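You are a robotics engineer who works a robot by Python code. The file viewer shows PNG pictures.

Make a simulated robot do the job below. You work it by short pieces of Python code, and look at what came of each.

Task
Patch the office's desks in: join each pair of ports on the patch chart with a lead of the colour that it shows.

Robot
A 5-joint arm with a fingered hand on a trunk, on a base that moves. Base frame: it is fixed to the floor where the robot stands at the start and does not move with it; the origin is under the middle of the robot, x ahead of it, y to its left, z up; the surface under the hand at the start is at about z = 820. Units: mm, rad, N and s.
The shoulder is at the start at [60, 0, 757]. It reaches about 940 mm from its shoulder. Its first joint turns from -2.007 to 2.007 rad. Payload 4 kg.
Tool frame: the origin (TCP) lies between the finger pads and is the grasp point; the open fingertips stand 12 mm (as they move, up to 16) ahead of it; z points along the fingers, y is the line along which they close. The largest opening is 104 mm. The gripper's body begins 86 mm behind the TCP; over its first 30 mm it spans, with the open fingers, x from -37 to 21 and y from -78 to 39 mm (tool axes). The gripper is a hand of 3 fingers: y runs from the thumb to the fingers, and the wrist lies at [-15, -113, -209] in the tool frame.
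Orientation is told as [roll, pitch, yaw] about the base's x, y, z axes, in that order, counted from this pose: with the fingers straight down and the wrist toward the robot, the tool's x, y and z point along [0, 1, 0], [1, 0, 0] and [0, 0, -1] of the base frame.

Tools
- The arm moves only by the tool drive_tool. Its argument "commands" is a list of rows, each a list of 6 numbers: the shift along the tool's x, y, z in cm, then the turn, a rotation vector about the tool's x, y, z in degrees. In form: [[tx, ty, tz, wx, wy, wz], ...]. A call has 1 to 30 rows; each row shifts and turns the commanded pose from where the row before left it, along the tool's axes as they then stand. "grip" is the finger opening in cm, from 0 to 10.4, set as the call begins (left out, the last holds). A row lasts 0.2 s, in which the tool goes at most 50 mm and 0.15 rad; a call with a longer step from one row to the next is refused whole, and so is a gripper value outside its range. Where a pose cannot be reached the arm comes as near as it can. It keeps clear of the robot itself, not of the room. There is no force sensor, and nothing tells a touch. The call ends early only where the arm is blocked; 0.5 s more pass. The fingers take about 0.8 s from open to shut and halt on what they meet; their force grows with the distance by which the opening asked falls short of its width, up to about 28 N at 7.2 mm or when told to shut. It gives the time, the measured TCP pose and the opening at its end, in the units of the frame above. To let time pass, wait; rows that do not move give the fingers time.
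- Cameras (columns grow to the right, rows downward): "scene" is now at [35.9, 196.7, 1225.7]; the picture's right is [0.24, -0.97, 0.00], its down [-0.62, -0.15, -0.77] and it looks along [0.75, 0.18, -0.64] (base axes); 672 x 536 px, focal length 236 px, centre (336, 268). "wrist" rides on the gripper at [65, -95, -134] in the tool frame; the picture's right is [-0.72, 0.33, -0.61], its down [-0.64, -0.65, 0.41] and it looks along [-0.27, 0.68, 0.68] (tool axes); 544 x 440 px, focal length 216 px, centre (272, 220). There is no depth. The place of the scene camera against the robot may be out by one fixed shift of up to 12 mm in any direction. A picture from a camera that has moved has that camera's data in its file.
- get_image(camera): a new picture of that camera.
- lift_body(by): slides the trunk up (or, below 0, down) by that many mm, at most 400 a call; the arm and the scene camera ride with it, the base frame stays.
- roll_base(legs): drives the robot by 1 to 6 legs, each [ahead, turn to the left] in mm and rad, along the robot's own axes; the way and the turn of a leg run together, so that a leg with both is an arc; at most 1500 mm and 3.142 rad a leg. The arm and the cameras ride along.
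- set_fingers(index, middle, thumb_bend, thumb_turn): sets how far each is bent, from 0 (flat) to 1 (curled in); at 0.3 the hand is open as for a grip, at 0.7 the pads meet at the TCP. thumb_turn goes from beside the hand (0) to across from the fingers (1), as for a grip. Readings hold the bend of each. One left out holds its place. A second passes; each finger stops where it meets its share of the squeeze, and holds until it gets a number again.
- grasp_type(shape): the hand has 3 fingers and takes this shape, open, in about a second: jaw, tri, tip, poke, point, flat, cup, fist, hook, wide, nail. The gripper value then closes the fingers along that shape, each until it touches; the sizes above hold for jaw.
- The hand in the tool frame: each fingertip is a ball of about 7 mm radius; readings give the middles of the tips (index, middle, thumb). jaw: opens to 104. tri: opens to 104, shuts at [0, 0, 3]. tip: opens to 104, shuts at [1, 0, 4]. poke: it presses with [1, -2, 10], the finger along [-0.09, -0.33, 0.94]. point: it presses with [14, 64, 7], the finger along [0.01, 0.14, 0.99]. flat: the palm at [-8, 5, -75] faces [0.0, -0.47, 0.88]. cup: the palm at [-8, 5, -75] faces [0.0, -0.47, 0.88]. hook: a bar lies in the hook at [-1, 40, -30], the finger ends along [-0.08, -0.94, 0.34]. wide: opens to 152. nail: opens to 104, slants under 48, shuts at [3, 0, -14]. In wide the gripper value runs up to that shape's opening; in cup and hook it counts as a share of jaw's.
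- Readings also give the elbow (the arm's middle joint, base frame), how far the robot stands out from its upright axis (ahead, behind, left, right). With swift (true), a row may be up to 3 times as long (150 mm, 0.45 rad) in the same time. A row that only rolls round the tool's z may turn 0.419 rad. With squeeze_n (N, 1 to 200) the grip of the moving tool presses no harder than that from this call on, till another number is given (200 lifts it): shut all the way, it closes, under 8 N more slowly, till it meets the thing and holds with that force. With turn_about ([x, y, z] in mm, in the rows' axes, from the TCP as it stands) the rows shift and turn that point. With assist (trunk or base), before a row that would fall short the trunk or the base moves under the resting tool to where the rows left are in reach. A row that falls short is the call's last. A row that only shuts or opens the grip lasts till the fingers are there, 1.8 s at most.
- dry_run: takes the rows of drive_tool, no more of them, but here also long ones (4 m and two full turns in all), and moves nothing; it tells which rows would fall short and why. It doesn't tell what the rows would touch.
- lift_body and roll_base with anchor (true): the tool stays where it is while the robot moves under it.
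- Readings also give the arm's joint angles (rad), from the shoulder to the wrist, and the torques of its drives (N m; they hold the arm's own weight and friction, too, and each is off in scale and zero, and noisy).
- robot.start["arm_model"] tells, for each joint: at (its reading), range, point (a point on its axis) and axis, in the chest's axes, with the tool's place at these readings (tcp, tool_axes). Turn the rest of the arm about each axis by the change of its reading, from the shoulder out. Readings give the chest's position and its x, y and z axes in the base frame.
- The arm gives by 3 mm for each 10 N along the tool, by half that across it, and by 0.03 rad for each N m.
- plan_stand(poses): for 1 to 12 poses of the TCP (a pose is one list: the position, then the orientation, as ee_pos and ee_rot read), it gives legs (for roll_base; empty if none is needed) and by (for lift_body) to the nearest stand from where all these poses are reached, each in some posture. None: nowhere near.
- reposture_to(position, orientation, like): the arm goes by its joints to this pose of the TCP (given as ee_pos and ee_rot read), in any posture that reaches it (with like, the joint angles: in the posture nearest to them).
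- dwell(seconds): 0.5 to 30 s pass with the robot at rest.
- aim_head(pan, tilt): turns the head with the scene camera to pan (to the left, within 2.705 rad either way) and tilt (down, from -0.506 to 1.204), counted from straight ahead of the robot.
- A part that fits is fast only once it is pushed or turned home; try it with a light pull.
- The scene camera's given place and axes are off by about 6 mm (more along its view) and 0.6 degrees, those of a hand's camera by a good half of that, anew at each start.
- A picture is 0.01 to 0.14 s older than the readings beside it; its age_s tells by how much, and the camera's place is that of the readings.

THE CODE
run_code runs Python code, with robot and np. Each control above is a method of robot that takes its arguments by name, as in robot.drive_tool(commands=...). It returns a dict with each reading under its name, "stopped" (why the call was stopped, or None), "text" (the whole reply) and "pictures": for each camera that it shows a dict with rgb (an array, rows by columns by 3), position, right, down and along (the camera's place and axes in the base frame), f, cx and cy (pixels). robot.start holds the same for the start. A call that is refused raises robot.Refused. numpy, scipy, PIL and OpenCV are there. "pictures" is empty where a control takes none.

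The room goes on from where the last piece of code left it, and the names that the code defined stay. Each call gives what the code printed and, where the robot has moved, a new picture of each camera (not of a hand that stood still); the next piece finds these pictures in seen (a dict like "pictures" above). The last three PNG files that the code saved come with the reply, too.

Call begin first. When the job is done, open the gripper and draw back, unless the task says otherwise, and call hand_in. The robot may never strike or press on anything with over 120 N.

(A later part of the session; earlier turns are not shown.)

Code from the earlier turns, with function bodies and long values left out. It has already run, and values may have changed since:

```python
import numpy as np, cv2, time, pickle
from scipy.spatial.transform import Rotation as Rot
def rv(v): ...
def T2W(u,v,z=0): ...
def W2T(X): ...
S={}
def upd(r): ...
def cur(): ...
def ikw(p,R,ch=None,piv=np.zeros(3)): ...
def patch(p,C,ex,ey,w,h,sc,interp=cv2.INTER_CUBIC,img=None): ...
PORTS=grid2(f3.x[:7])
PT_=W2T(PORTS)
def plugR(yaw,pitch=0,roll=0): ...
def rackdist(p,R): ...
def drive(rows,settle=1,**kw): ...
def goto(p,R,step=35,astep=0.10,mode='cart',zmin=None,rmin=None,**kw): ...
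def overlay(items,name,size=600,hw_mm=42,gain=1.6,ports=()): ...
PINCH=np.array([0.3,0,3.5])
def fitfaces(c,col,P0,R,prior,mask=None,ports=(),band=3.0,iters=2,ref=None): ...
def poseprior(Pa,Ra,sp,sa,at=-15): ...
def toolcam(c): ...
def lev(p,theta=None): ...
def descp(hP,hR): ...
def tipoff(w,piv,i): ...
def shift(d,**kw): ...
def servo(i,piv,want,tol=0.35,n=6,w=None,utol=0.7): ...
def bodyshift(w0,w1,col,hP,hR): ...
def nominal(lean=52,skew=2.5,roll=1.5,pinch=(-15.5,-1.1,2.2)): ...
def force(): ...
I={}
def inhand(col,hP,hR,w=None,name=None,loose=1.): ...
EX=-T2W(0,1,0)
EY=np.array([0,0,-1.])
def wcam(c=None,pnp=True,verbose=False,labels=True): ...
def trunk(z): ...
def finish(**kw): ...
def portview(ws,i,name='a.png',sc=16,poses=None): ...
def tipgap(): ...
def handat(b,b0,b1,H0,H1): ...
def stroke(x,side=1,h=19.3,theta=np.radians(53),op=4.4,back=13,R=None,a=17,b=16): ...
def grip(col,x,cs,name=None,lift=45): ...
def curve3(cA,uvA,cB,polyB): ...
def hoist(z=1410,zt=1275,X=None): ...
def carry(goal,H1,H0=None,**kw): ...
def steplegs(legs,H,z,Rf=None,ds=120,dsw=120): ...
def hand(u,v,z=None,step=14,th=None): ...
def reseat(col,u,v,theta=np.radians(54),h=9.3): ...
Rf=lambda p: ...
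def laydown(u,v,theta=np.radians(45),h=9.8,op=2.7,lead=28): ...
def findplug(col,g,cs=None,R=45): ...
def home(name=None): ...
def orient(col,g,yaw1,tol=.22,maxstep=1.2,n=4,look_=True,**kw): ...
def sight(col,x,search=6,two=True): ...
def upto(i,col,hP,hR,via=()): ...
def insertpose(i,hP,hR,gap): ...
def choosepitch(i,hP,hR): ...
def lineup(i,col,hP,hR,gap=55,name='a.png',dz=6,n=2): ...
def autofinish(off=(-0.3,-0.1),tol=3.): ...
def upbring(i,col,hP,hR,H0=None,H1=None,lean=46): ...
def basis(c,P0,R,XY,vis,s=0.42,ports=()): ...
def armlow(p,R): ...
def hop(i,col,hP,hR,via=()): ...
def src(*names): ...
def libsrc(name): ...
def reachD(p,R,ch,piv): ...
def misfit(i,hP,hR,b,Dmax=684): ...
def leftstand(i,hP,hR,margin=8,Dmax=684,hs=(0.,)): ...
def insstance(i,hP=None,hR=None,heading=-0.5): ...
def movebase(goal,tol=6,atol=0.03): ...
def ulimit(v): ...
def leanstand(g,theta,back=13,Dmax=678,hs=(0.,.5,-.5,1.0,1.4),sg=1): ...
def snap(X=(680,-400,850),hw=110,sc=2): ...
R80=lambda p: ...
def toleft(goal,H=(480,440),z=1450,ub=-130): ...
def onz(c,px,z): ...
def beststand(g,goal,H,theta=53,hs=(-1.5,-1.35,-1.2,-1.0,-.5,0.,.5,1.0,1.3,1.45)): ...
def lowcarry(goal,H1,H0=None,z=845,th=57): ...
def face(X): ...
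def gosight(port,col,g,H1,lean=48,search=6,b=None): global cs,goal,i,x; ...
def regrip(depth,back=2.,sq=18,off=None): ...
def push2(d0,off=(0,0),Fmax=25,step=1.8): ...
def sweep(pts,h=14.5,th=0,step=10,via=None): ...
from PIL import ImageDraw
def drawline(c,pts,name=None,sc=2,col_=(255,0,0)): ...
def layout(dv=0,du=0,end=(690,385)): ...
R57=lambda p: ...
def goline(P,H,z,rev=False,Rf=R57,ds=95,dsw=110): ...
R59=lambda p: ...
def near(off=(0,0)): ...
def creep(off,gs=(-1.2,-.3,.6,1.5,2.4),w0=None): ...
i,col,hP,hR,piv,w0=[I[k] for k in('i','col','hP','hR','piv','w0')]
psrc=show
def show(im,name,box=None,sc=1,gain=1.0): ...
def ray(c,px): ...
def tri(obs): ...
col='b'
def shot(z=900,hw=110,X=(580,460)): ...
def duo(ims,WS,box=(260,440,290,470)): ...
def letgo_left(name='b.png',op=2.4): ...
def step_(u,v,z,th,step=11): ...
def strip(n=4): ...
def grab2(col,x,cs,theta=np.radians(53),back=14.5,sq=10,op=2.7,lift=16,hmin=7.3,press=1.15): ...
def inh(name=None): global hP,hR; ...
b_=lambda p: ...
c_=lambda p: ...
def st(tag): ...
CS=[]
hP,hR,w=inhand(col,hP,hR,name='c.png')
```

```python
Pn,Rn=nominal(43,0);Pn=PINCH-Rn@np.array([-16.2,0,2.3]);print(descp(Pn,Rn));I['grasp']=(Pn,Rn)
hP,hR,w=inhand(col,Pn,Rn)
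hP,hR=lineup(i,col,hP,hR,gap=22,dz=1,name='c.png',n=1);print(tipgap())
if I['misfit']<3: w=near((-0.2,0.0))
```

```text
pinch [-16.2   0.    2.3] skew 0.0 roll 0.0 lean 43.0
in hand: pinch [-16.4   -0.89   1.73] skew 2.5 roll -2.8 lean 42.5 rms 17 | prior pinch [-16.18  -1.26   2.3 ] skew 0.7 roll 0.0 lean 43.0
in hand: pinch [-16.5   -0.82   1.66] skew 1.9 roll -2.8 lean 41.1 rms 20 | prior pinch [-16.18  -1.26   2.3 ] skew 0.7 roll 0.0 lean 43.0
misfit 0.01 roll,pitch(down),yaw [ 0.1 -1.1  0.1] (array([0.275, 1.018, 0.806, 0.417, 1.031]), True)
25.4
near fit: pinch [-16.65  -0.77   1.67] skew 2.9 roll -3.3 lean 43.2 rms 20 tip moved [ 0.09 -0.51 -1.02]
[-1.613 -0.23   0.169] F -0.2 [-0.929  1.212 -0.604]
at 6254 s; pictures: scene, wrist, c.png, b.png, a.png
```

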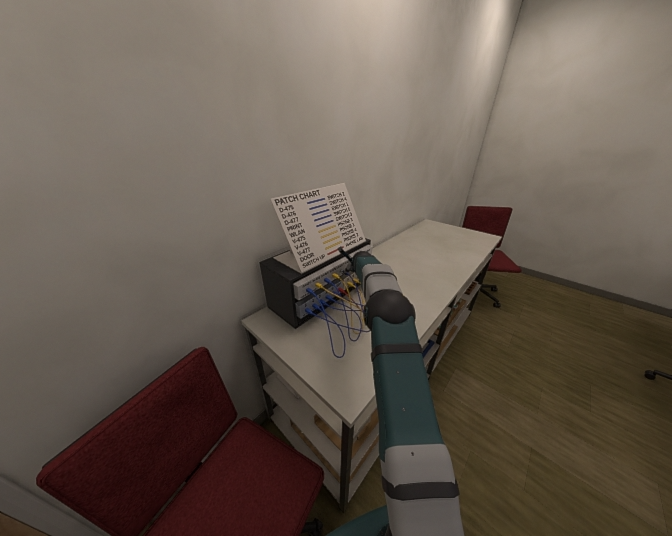

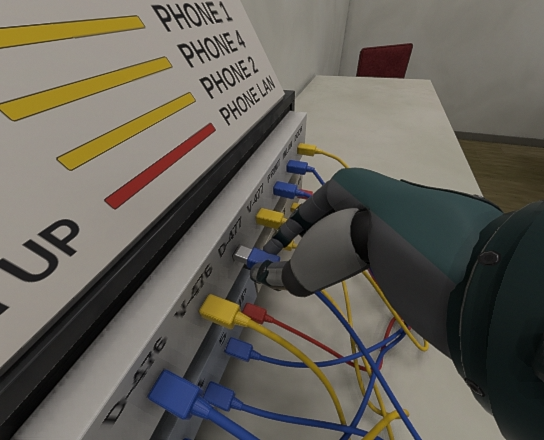

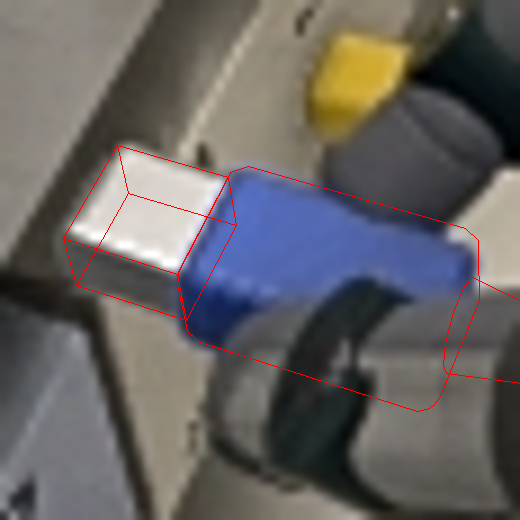

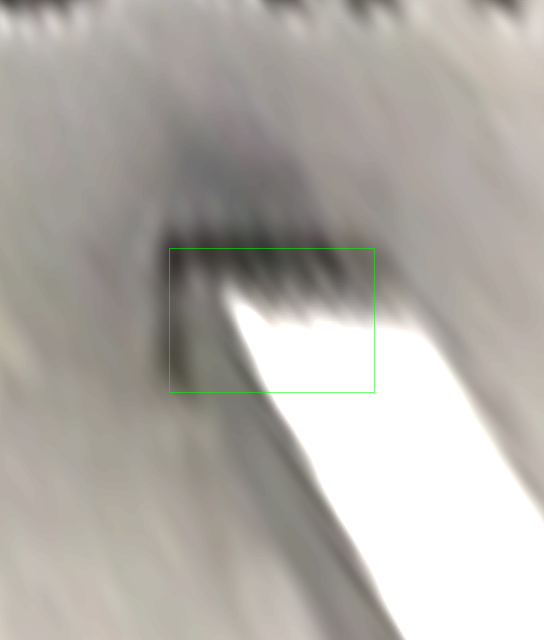

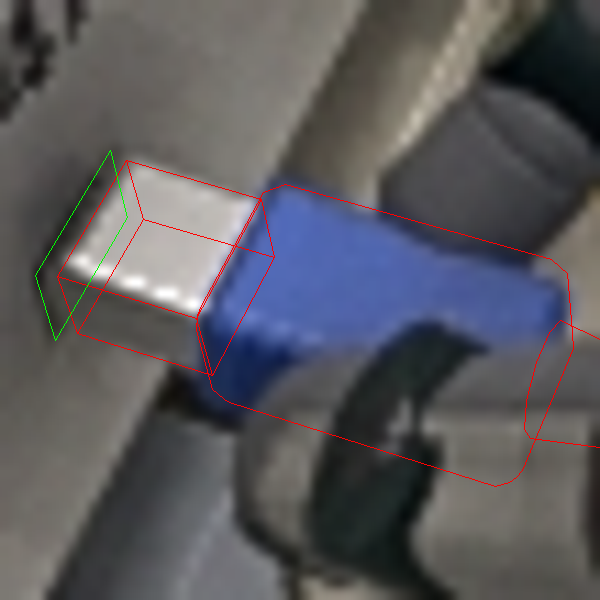

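```python
w=creep((-0.1,0.1),gs=(-.4,.6,1.6,2.6),w0=w);print(tipgap())
```

```text
[-0.18 -0.19  0.12] [0.14 0.04 0.05] depth -0.3 F 2.7
25.4
at 6255 s; pictures: scene, wrist, b.png
```

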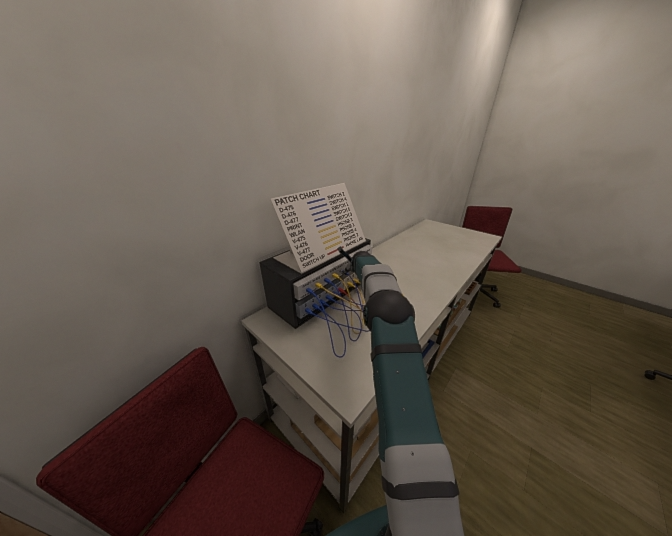

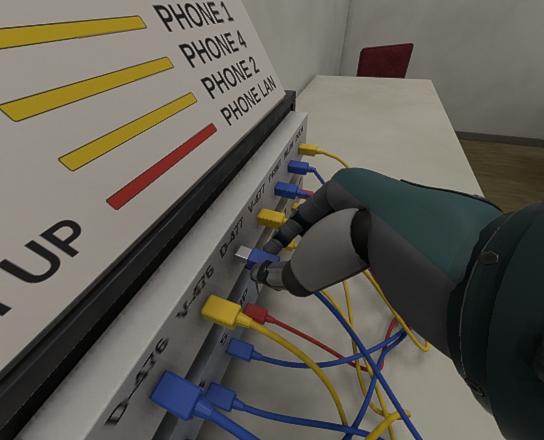

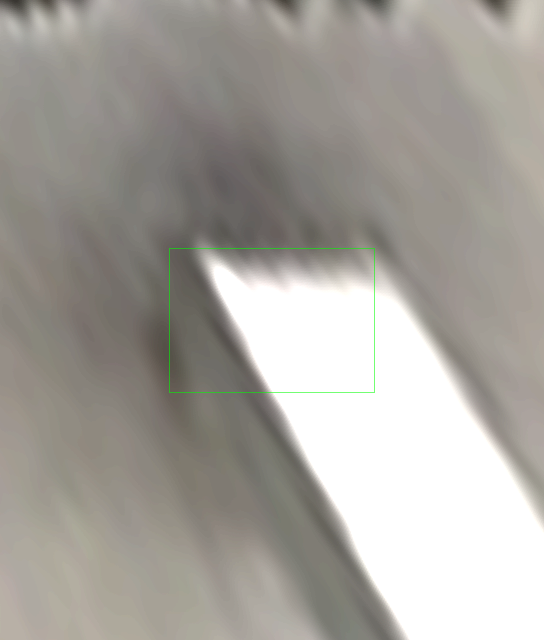

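```python
w0=I['w0'];piv=I['piv'];w=servo(i,piv,[-1.5,0.55,0.0],n=2,tol=.3,utol=.5);print(tipoff(w,piv,i),force())
i,col,hP,hR,piv=[I[k] for k in('i','col','hP','hR','piv')];ws=[]
for g in (-.2,.8,1.8,2.8):
    w=servo(i,piv,[g,0.55,0.0],n=1,w=w,tol=.35,utol=.4);bs=bodyshift(w0,w,col,hP,hR);t=tipoff(w,piv,i);F=force();print(' ',np.round(t,2),np.round(bs,2),'depth %.1f F %.1f'%(t[0]-bs[0]/1.05,F));ws.append(w)
    if F>4.5 or bs[0]>1.0: break
I['w']=w;portview(ws[-2:],i,'b.png')
```

```text
[-0.896  0.838 -0.292] -0.6964387393308864
  [-1.34  0.38  0.28] [-0.04 -0.01  0.  ] depth -1.3 F -0.3
  [0.2  0.15 1.08] [ 0.91  0.54 -0.77] depth -0.7 F 3.5
  [0.45 0.37 0.71] [ 1.12  0.23 -2.06] depth -0.6 F 6.2
at 6259 s; pictures: scene, wrist, b.png
```

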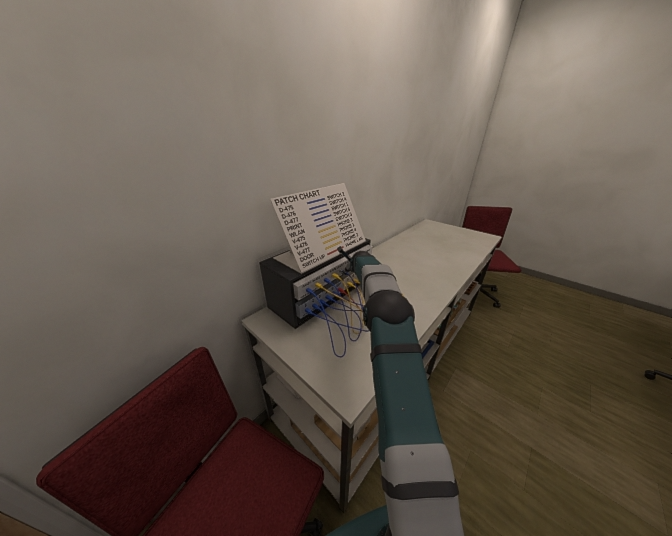

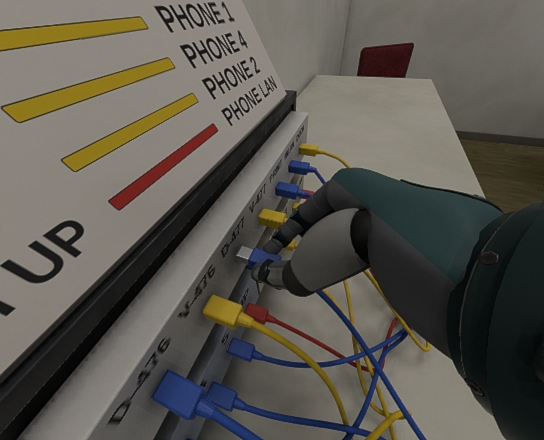

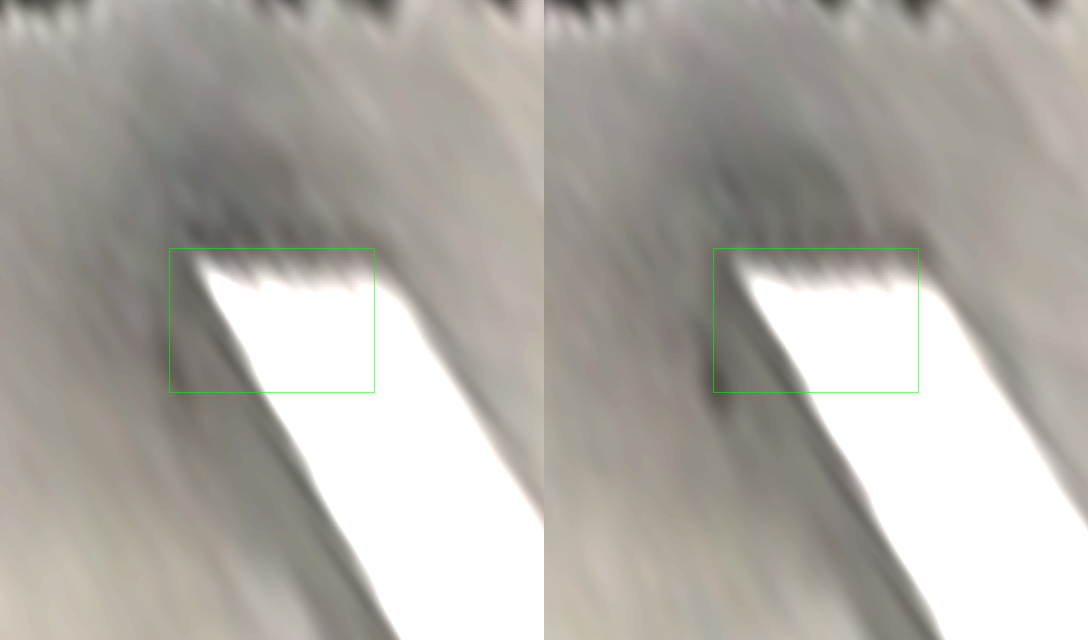

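```python
def tap(off,gs=(-.3,.7,1.7,2.7),Fmax=4.5,name='b.png'):
    i,col,hP,hR,piv,w0=[I[k] for k in('i','col','hP','hR','piv','w0')];ws=[]
    w=servo(i,piv,[-2.0,*off],n=3,tol=.3,utol=.5);print('start',np.round(tipoff(w,piv,i),2),np.round(bodyshift(w0,w,col,hP,hR),2),'F %.1f'%force());ws.append(w)
    for g in gs:
        t=tipoff(w,piv,i);e=np.r_[g,off]-t;e[0]=np.clip(e[0],.8,1.6);e[1:]=np.clip(e[1:]*.5,-.25,.25);shift(e);w=wcam()
        bs=bodyshift(w0,w,col,hP,hR);t=tipoff(w,piv,i);F=force();print(' ',np.round(t,2),np.round(bs,2),'depth %.1f F %.1f'%(t[0]-bs[0]/1.05,F));ws.append(w)
        if F>Fmax: break
    I.update(w=w,off=np.array(off,float));ims=[]
    for w_ in (ws[0],ws[-2],ws[-1]):
        im,_=patch(w_,PORTS[i],EX,EY,26,26,18);I_=show(im,None,None,1,1.5);d=ImageDraw.Draw(I_,'RGBA');c_=13*18;d.rectangle([c_-6.4*18,c_-4.5*18,c_+6.4*18,c_+4.5*18],outline=(0,255,0,140));ims.append(np.array(I_))
    show(np.hstack(ims),name);return w
w=tap((0.6,0.9))
```

```text
start [-1.21  0.41  0.54] [ 0.25 -0.86  1.21] F -1.0
  [-1.    0.46  0.89] [ 0.32 -0.9   1.33] depth -1.3 F -0.1
  [0.34 0.56 1.64] [ 1.04 -0.11  0.65] depth -0.6 F 1.1
  [ 0.42 -0.29  0.6 ] [ 1.17  0.08 -0.14] depth -0.7 F 5.4
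at 6266 s; pictures: scene, wrist, b.png
```

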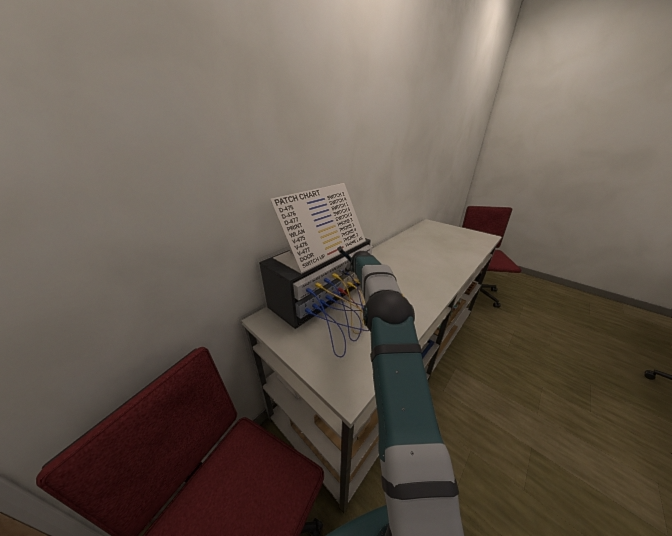

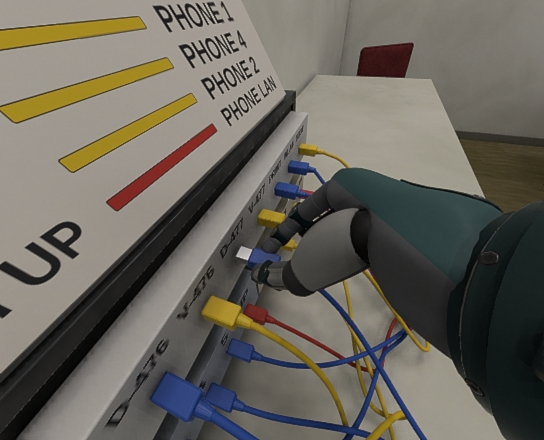

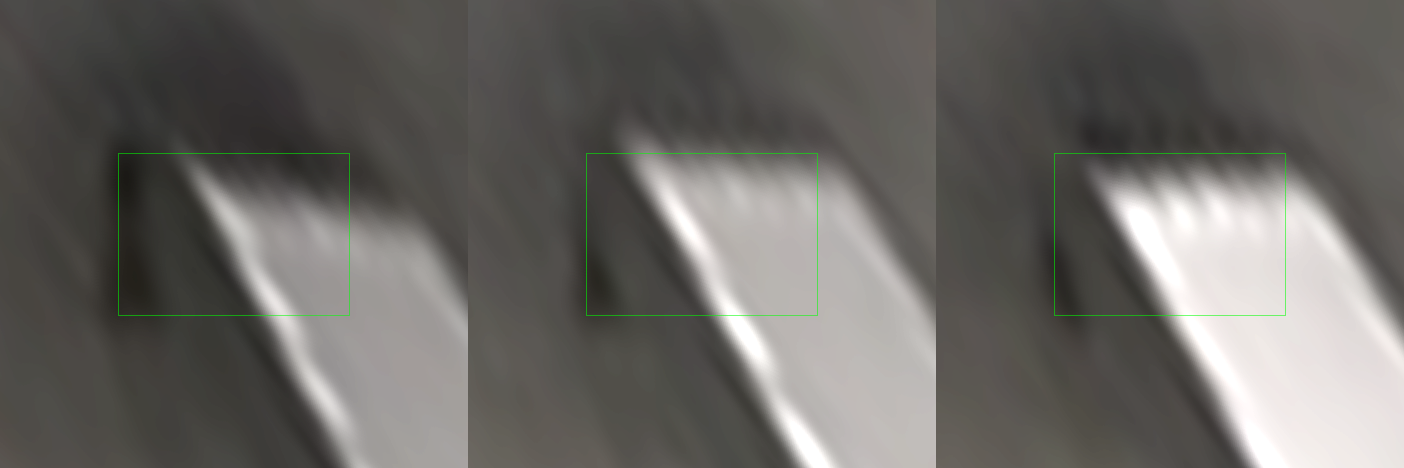

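```python
w=tap((1.5,-0.5));print(tipgap())
```

```text
start [-2.74  1.72  0.29] [ 0.61 -0.93  1.23] F -0.2
  [-0.71  1.33 -0.5 ] [ 0.72 -0.79  1.1 ] depth -1.4 F -0.5
  [-0.52  0.94 -0.35] [ 0.81 -0.84  1.37] depth -1.3 F 0.8
  [ 1.04  0.49 -0.17] [ 1.63 -0.08  0.95] depth -0.5 F 3.2
  [ 1.57  0.76 -0.14] [ 2.43  0.45 -1.04] depth -0.8 F 7.1
24.9
at 6271 s; pictures: scene, wrist, b.png
```

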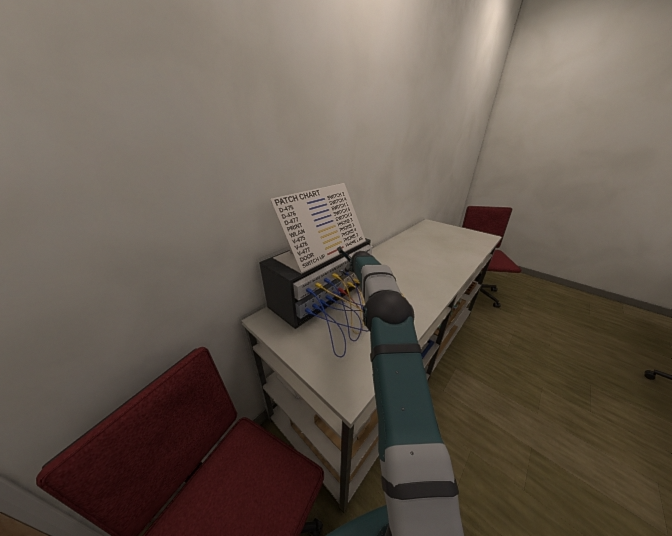

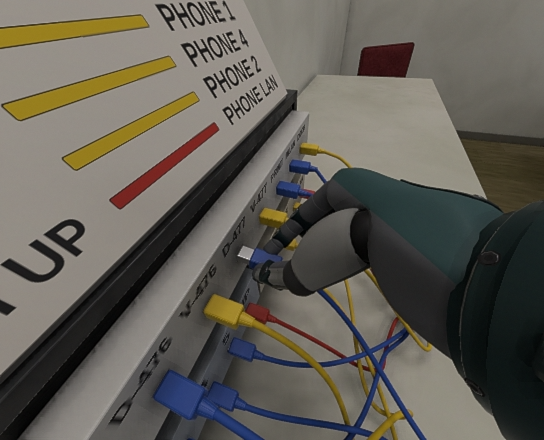

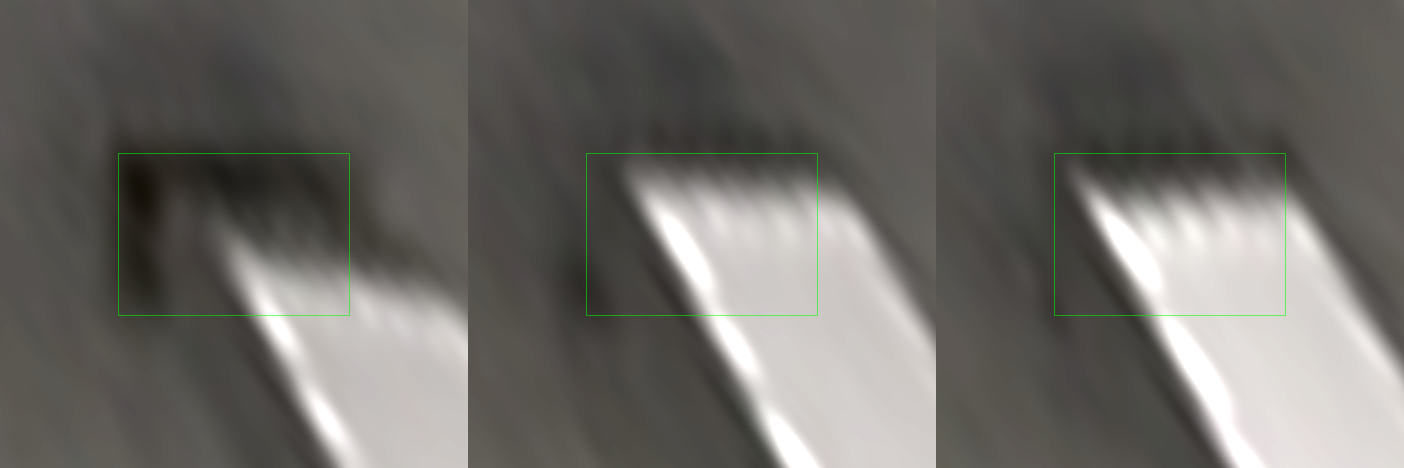

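```python
piv=I['piv'];hP,hR=I['hP'],I['hR'];shift([-5,0,0]);w=servo(i,piv,[-16,0.5,0.],n=1);w=wcam();print(S['fingertips'],tipgap())
def mk(lean,skew,roll,pin):
    R=nominal(lean,0)[1]@rv([0,0,np.radians(skew)])@rv([np.radians(roll),0,0]);return PINCH-R@np.array(pin),R
print(descp(*mk(42,2,0,[-16,0,2])),'|',descp(*mk(42,0,2,[-16,0,2])))
psrc('poseprior');psrc('fitfaces')
show(w,'a.png',box=(225,232,295,282),sc=14,gain=1.1)
```

```text
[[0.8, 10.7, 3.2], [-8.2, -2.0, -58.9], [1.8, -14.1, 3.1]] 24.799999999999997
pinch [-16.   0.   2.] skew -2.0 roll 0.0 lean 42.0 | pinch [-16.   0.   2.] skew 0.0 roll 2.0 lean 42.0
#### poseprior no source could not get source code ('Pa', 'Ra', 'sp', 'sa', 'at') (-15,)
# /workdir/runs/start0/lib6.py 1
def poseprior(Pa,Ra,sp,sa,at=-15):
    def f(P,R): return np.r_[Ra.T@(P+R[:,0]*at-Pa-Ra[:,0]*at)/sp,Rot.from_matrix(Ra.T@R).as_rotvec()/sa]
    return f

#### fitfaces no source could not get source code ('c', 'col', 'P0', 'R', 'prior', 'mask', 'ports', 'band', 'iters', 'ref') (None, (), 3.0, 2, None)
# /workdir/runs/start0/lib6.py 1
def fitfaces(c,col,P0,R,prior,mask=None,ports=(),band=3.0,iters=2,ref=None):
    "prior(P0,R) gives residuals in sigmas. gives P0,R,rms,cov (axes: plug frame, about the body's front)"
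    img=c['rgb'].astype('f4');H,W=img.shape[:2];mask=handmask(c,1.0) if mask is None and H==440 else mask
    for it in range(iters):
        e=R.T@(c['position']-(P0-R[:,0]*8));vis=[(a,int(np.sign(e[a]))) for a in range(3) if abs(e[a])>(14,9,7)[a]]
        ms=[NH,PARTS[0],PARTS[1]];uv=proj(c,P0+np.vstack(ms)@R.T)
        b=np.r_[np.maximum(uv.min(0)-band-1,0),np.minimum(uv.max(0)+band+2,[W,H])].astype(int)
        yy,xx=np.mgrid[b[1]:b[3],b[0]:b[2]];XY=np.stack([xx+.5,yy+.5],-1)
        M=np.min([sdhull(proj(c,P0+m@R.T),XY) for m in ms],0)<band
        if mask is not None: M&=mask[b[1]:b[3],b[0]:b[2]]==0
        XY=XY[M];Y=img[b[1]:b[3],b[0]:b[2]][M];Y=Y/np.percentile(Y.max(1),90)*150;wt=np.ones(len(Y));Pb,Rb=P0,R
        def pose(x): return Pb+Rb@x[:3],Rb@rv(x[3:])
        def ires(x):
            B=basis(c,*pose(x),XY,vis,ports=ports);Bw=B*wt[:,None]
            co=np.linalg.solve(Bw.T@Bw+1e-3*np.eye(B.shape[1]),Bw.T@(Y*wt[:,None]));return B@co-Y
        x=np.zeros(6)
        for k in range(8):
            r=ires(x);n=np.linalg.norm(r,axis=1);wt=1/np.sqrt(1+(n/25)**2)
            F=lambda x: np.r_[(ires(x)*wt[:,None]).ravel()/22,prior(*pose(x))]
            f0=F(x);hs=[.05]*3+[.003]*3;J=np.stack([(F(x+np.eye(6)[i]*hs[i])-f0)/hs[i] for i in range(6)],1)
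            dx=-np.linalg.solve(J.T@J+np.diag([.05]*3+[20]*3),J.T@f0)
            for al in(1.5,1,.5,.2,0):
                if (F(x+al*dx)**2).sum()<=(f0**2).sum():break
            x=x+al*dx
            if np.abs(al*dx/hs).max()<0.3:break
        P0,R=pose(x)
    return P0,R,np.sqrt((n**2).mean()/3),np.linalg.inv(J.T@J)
at 6273 s; pictures: scene, wrist, a.png
```

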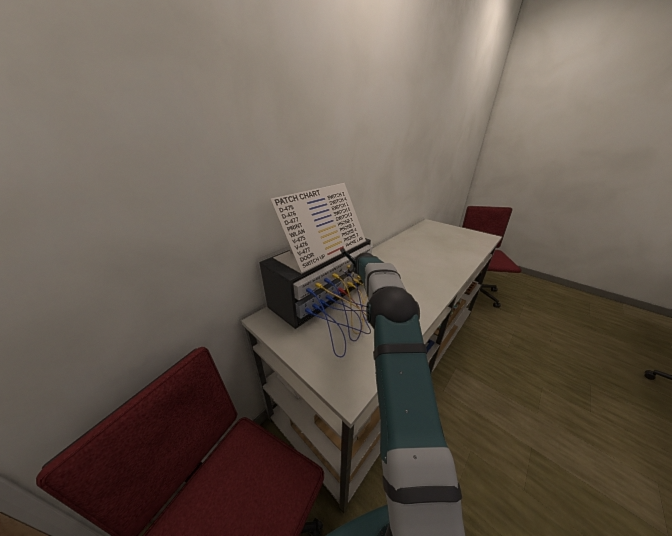

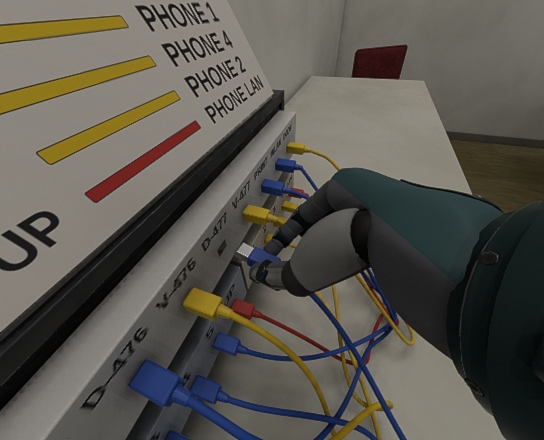

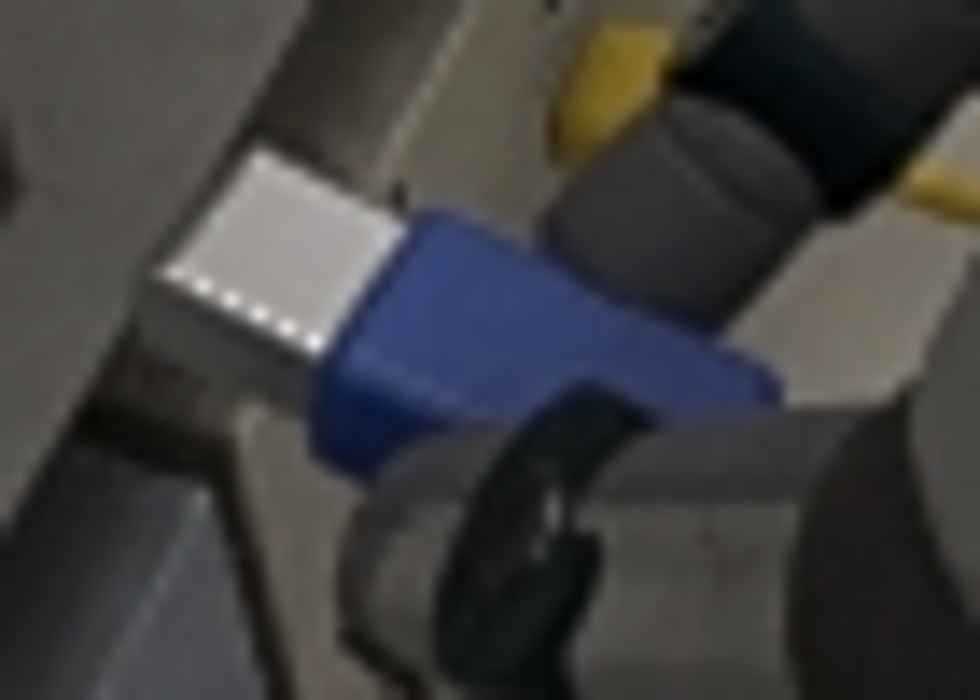

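```python
t=np.array(S['fingertips']);ym=(t[0,1]+t[2,1])/2+0.55;res=[]
for lean in (22,28,34,40,46):
    Pa,Ra=mk(lean,0,0,[-15.5,ym,2.2]);pr=poseprior(Pa,Ra,np.array([1.5,.4,.6]),np.array([.04,.15,.03]))
    P,R,q,cv=fitfaces(toolcam(w),col,Pa,Ra,pr,iters=4);res.append((q,P,R));print(lean,descp(P,R),'rms %.1f'%q,np.round(np.degrees(np.sqrt(np.diag(cv)[3:])),1))
overlay([(toolcam(w),P,R) for q,P,R in (res[0],res[2],res[4])],'a.png',size=520,hw_mm=22)
```

```text
22 pinch [-15.85  -0.79   1.65] skew 0.3 roll -1.2 lean 28.6 rms 18.6 [0.9 1.1 0.7]
28 pinch [-15.85  -0.77   1.67] skew 0.3 roll -1.2 lean 28.7 rms 18.6 [0.9 1.1 0.7]
34 pinch [-15.86  -0.75   1.7 ] skew 0.4 roll -1.2 lean 28.8 rms 18.6 [0.9 1.1 0.7]
40 pinch [-15.84  -0.65   1.52] skew 6.7 roll -2.1 lean 39.6 rms 17.9 [1.  0.8 0.5]
46 pinch [-15.85  -0.64   1.53] skew 6.7 roll -2.1 lean 39.6 rms 17.9 [1.  0.8 0.5]
at 6273 s; pictures: a.png
```

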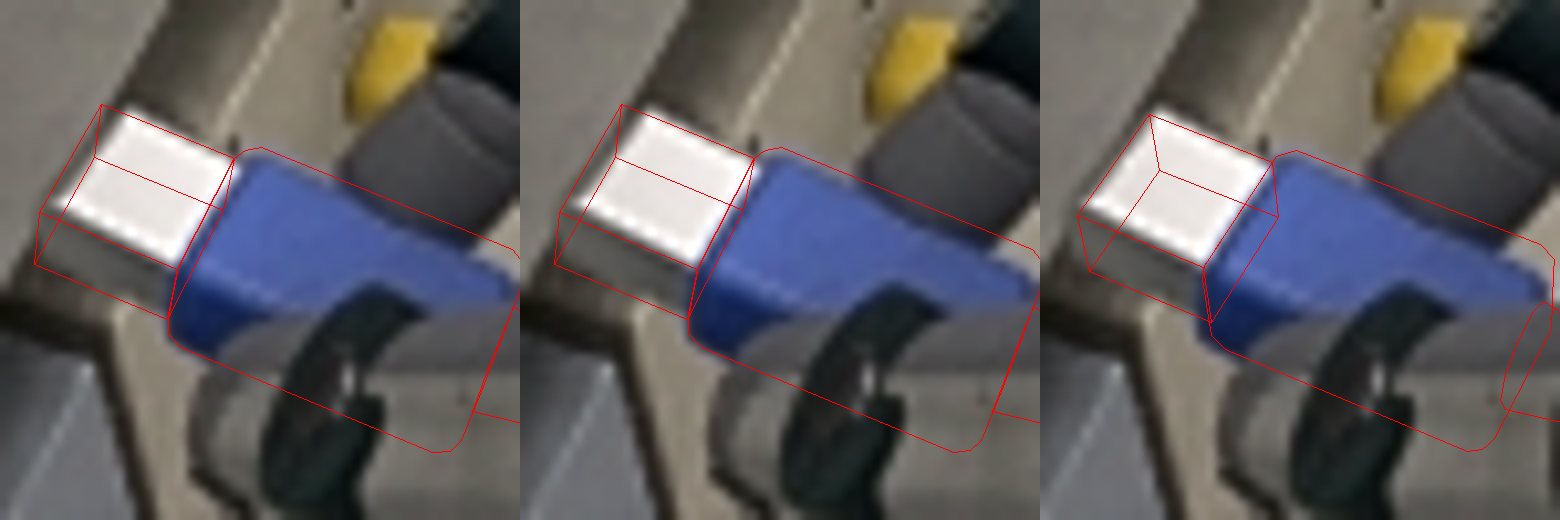

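```python
def fitmulti(w=None,leans=(26,34,42,50),name=None,back=-15.8,sk=.014):
    w=w or wcam(pnp=False);t=np.array(S['fingertips']);ym=(t[0,1]+t[2,1])/2+0.55;res=[]
    for lean in leans:
        Pa,Ra=mk(lean,-.5,0,[back,ym,2.0]);pr=poseprior(Pa,Ra,np.array([1.5,.35,.5]),np.array([.025,.2,sk]))
        P,R,q,cv=fitfaces(toolcam(w),col,Pa,Ra,pr,iters=4)
        if not any(Rot.from_matrix(R.T@r[2]).magnitude()<.02 for r in res): res.append((q,P,R));print('   ',descp(P,R),'rms %.1f'%q)
    if name: overlay([(toolcam(w),P,R) for q,P,R in res],name,size=480,hw_mm=22)
    return res
hP,hR=mk(29,-1,-1,[-15.85,ym,1.7]);edge=hP+12*hR[:,0]-4*hR[:,2]
p=PORTS[i]+T2W(-10,0,7);R=lev(p-cur()[1]@edge,np.radians(50));R=lev(p-R@edge,np.radians(50));goto(p-R@edge,R,step=8,astep=.04)
w=servo(i,edge,[-3,0,7],n=2,tol=.6,utol=.6);w0=w;print(tipoff(w,edge,i),force(),np.degrees(Rot.from_matrix(plugR(0).T@w['tR']@hR).as_rotvec()))
for k in range(8):
    shift([1.1,0,0]);w=wcam();F=force();print(np.round(tipoff(w,edge,i),2),np.round(bodyshift(w0,w,col,hP,hR),2),'F %.1f'%F)
    if F>3.3: break
ws=[w]
for k in range(3):
    shift([0,0,2.5]);w=wcam();ws.append(w);print(np.round(tipoff(w,edge,i),2),np.round(bodyshift(w0,w,col,hP,hR),2),'F %.1f'%force())
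show(np.hstack([np.array(show(w_,None,box=(222,228,292,285),sc=6,gain=1.2)) for w_ in ws]),'a.png');fitmulti(w,name='b.png');print(tipgap())
```

```text
[-2.475 -0.049  6.983] -0.7886887482172555 [ -0.712 -20.943  -1.864]
[-1.85  0.8   6.94] [-0.01  0.13 -0.26] F -1.4
[-1.12 -0.05  7.56] [-0.04  0.18 -0.38] F -0.1
[-0.35  0.65  7.38] [-0.05  0.16 -0.24] F -0.3
[0.54 0.19 6.81] [ 0.25  0.3  -0.52] F 2.0
[0.96 0.11 7.22] [ 0.73  0.35 -1.1 ] F 3.6
[ 0.59  0.59 10.1 ] [ 0.59  0.15 -3.39] F 3.3
[ 0.56  0.09 11.16] [ 0.67  0.75 -4.64] F 3.5
[ 0.49 -0.13 13.76] [ 0.51  0.77 -4.89] F 3.6
    pinch [-15.41  -0.3    2.66] skew -1.1 roll 2.0 lean 34.2 rms 15.6
    pinch [-14.92  -0.07   1.96] skew 1.5 roll -3.4 lean 43.4 rms 15.9
22.8
at 6281 s; pictures: scene, wrist, a.png, b.png
```

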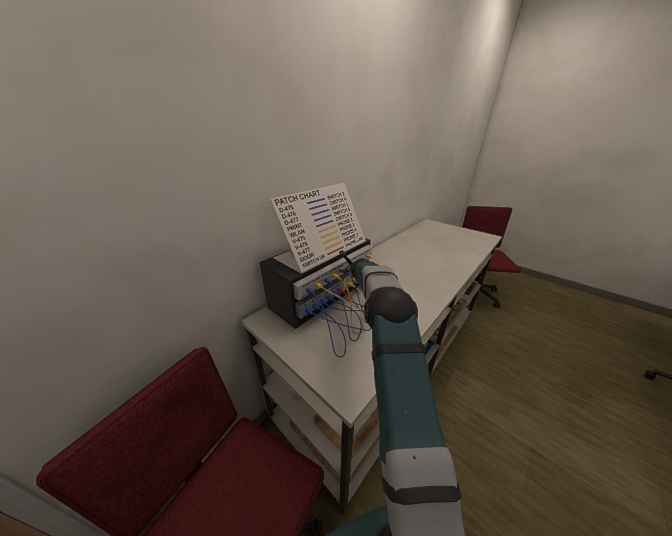

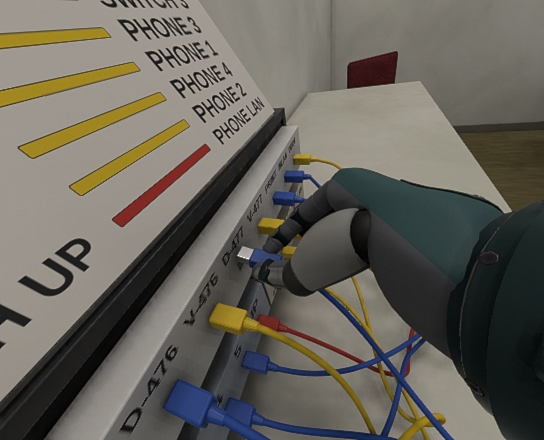

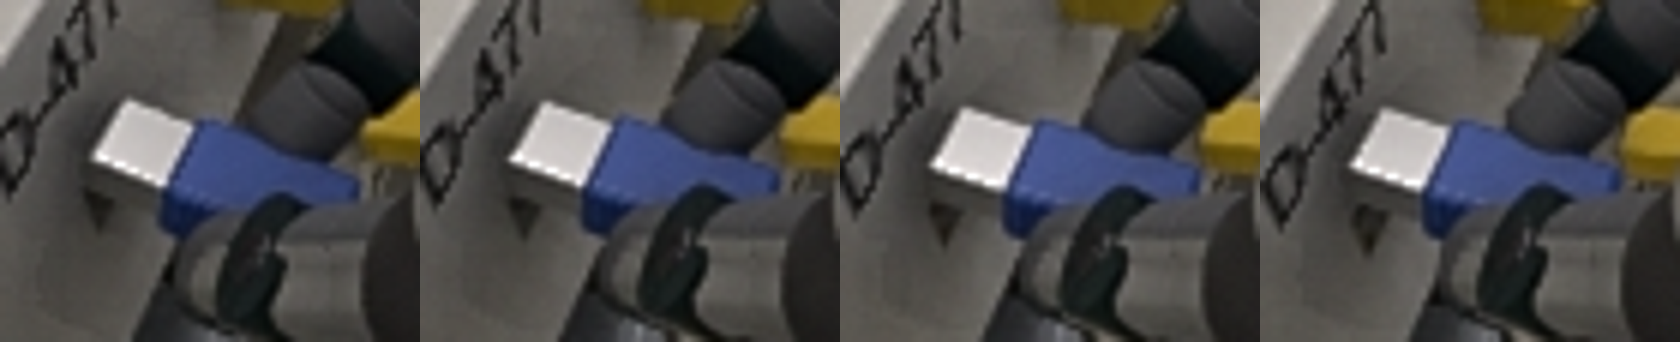

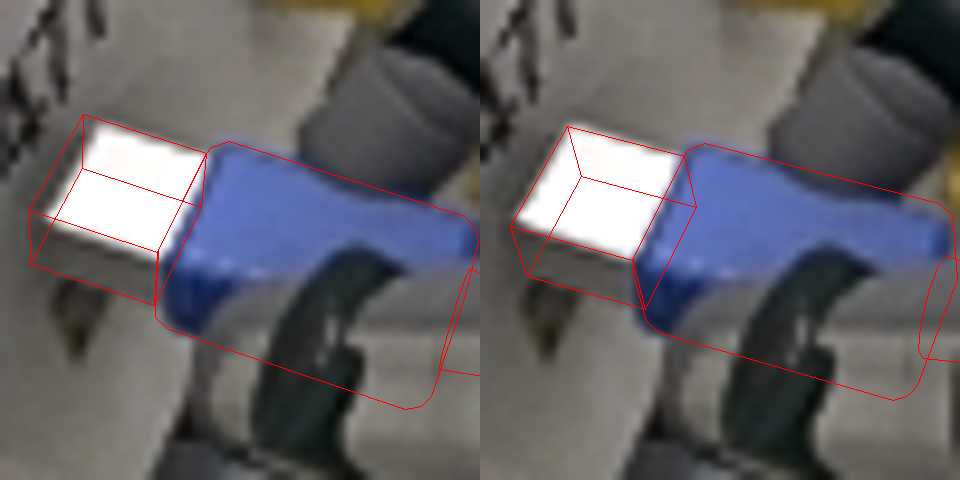

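```python
drive([[0]*6]*3,grip=0,squeeze_n=10);w=wcam();ws=[w];print(np.round(tipoff(w,edge,i),2),np.round(bodyshift(w0,w,col,hP,hR),2),'F %.1f'%force(),tipgap())
for k in range(4):
    F=force();shift([np.clip((4.3-F)*.4,-.3,.6),0,2.2]);w=wcam();ws.append(w);print(np.round(tipoff(w,edge,i),2),np.round(bodyshift(w0,w,col,hP,hR),2),'F %.1f'%force(),tipgap())
show(np.hstack([np.array(show(w_,None,box=(222,228,292,292),sc=5,gain=1.2)) for w_ in ws]),'a.png');res=fitmulti(w,leans=(34,42,50,56),name='b.png',back=-15)
```

```text
[ 0.78 -0.02 14.77] [ 0.65  0.34 -2.28] F 4.5 23.4
[ 0.81 -0.25 16.13] [ 0.78  0.77 -3.33] F 4.8 23.4
[ 0.74 -0.42 18.37] [ 0.88  1.32 -4.46] F 4.9 23.4
[ 0.44  0.23 21.59] [ 0.71  1.21 -4.5 ] F 3.5 23.4
[ 0.31  0.57 23.82] [ 0.46  0.73 -3.43] F 4.2 23.4
    pinch [-15.08  -0.91   2.56] skew 0.1 roll 2.8 lean 31.8 rms 16.0
    pinch [-14.54  -0.4    1.33] skew 2.5 roll -2.6 lean 43.5 rms 16.2
at 6284 s; pictures: scene, wrist, a.png, b.png
```

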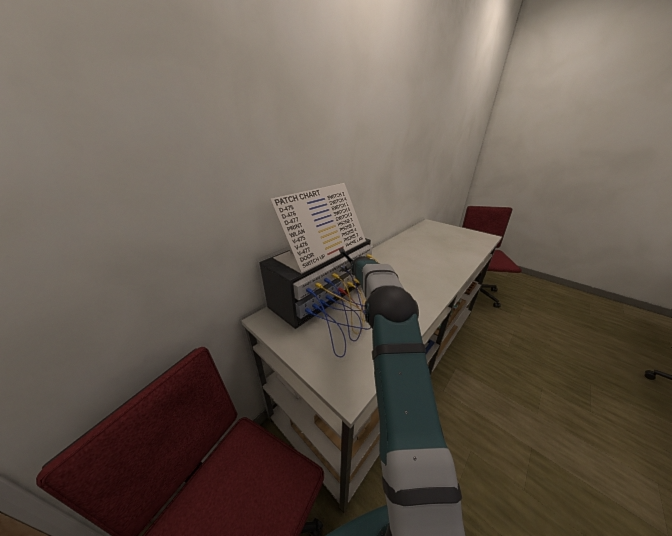

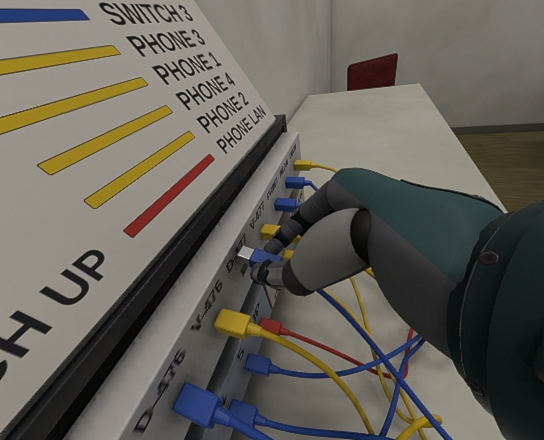

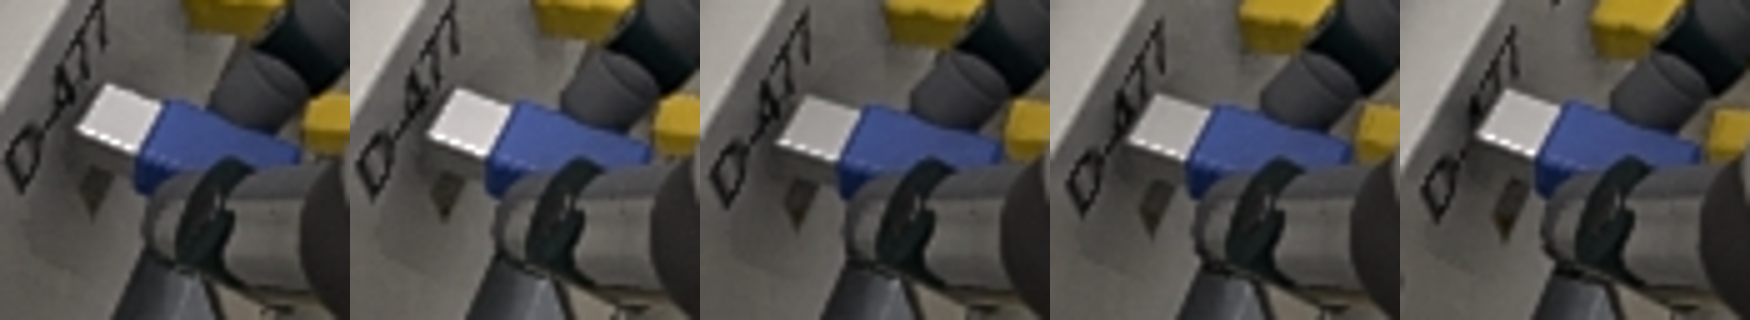

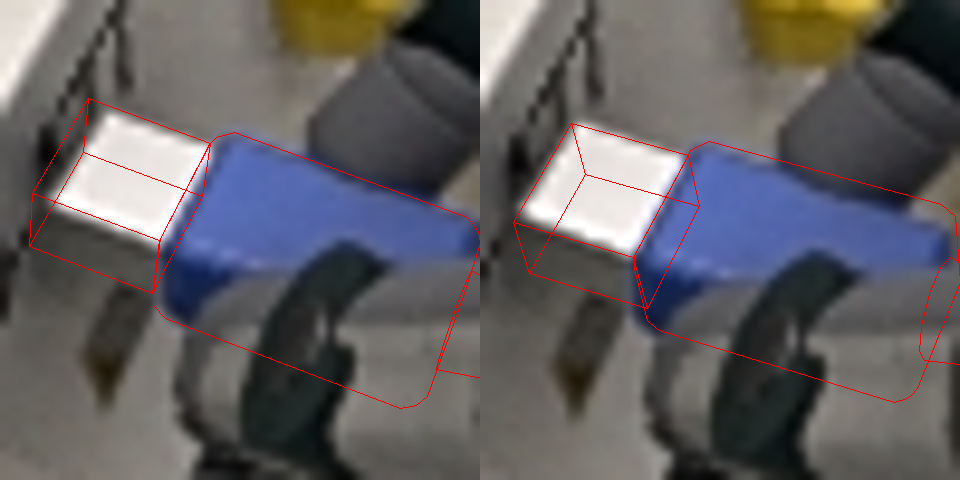

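```python
shift([-7,0,0]);drive([[0]*6]*3,grip=0,squeeze_n=18)
PB,RB=res[-1][1:];pivB=PB+12*RB[:,0]
p=PORTS[i]+T2W(-9,0,0);R=lev(p-cur()[1]@pivB,np.radians(43));R=lev(p-R@pivB,np.radians(43));goto(p-R@pivB,R,step=8,astep=.04)
w=servo(i,pivB,[-7,0,-2],n=1);res=fitmulti(w,leans=(28,34,42,48),name='b.png',back=-15)
for q,P,Rr in res:
    C=np.array([W2T(w['tp']+w['tR']@(P+Rr@np.array([12,a*5.85,b*4.])))-PT_[i] for a,b in((1,1),(-1,1),(1,-1),(-1,-1))])
    print(descp(P,Rr),'world',np.round(np.degrees(Rot.from_matrix(plugR(0).T@w['tR']@Rr).as_rotvec()),1),'\n centre',np.round(C.mean(0),2),'corners TL TR BL BR',np.round(C,1).tolist())
print(tipoff(w,pivB,i),tipgap());portview([w],i,'a.png')
```

```text
pinch [-15.62  -0.35   2.74] skew -0.0 roll -0.3 lean 24.8 rms 15.3
pinch [-15.62  -0.35   2.74] skew -0.0 roll -0.3 lean 24.8 world [ -0.2 -18.3   2.8] 
 centre [-7.56  0.94  5.4 ] corners TL TR BL BR [[-9.1, 6.8, 9.1], [-8.5, -4.9, 9.3], [-6.6, 6.8, 1.5], [-6.0, -4.9, 1.7]]
[-8.069 -0.292 -2.123] 26.2
at 6288 s; pictures: scene, wrist, b.png, a.png
```

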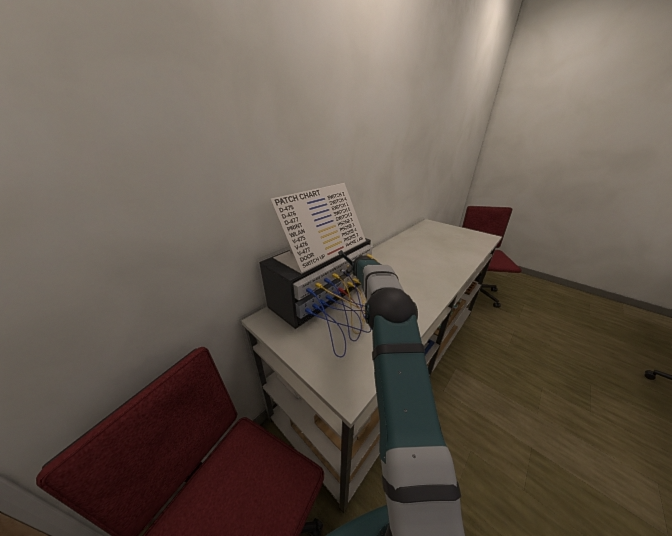

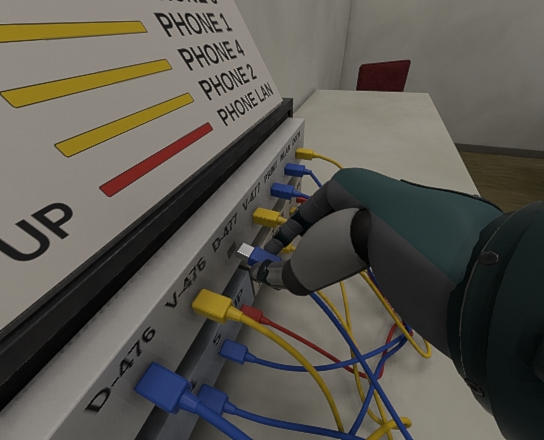

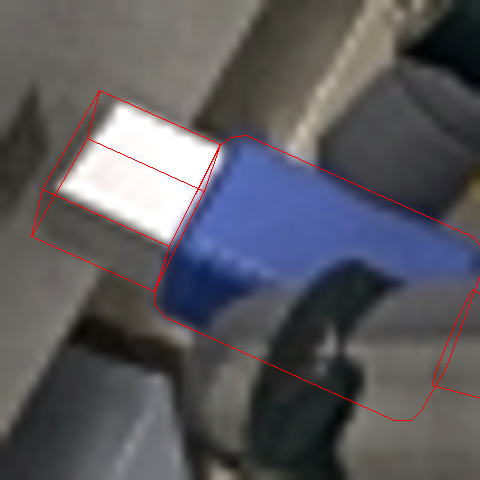

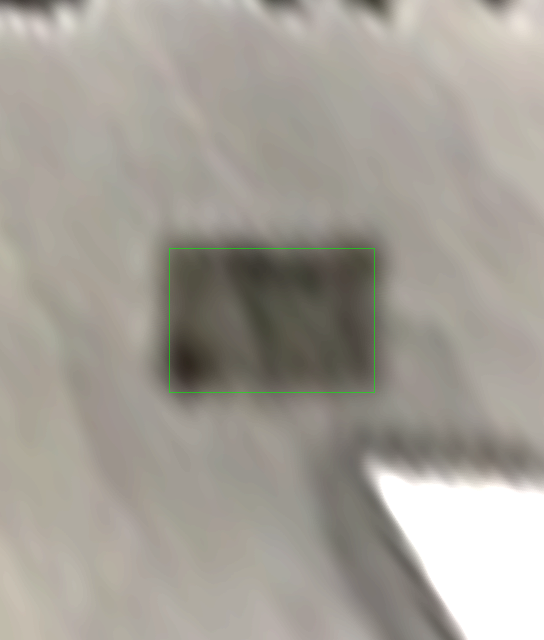

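```python
hP,hR=res[0][1:];piv=hP+12*hR[:,0]
def setpose(th,want,piv,step=6):
    p=PORTS[i]+T2W(*want);R=cur()[1]
    for _ in range(3): R=lev(p-R@piv,np.radians(th))
    print('reach',ikw(p-R@piv,R)[:2],'rack %.0f'%rackdist(p-R@piv,R)[0]);goto(p-R@piv,R,step=step,astep=.035)
def report(w,P,Rr):
    C=np.array([W2T(w['tp']+w['tR']@(P+Rr@np.array([12,a*5.85,b*4.])))-PT_[i] for a,b in((1,1),(-1,1),(1,-1),(-1,-1))])
    print('world',np.round(np.degrees(Rot.from_matrix(plugR(0).T@w['tR']@Rr).as_rotvec()),1),'centre',np.round(C.mean(0),2),'TL TR BL BR',np.round(C,1).tolist())
setpose(35,(-14,0,-1),piv);upd(robot.dwell(seconds=1.5));w=wcam();res=fitmulti(w,leans=(20,28,36),name='c.png',back=-15.6);hP,hR=res[0][1:];piv=hP+12*hR[:,0];report(w,hP,hR)
w=servo(i,piv,[-3.5,-.3,-.2],n=3);report(w,hP,hR);print(force())
overlay([(w,w['tp']+w['tR']@hP,w['tR']@hR)],'a.png',size=700,hw_mm=22,ports=[i],gain=1.2);portview([w],i,'b.png')
I.update(hP=hP,hR=hR,piv=piv,w0=w,w=w)
```

```text
reach (array([0.301, 0.957, 0.898, 0.429, 0.861]), True) rack 31
    pinch [-15.34  -0.7    1.61] skew -0.8 roll 1.7 lean 28.8 rms 21.4
    pinch [-14.87  -0.55   1.55] skew 2.8 roll -3.0 lean 37.8 rms 20.9
world [ 2.3 -6.4  7.7] centre [-15.34   0.48  -0.93] TL TR BL BR [[-16.6, 6.1, 3.2], [-15.0, -5.5, 2.9], [-15.7, 6.5, -4.7], [-14.1, -5.1, -5.1]]
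world [ 2.5 -6.5  7.9] centre [-3.45  0.27 -0.2 ] TL TR BL BR [[-4.7, 5.9, 4.0], [-3.1, -5.7, 3.6], [-3.8, 6.3, -4.0], [-2.2, -5.3, -4.4]]
-0.28361127954796483
at 6292 s; pictures: scene, wrist, c.png, a.png, b.png
```

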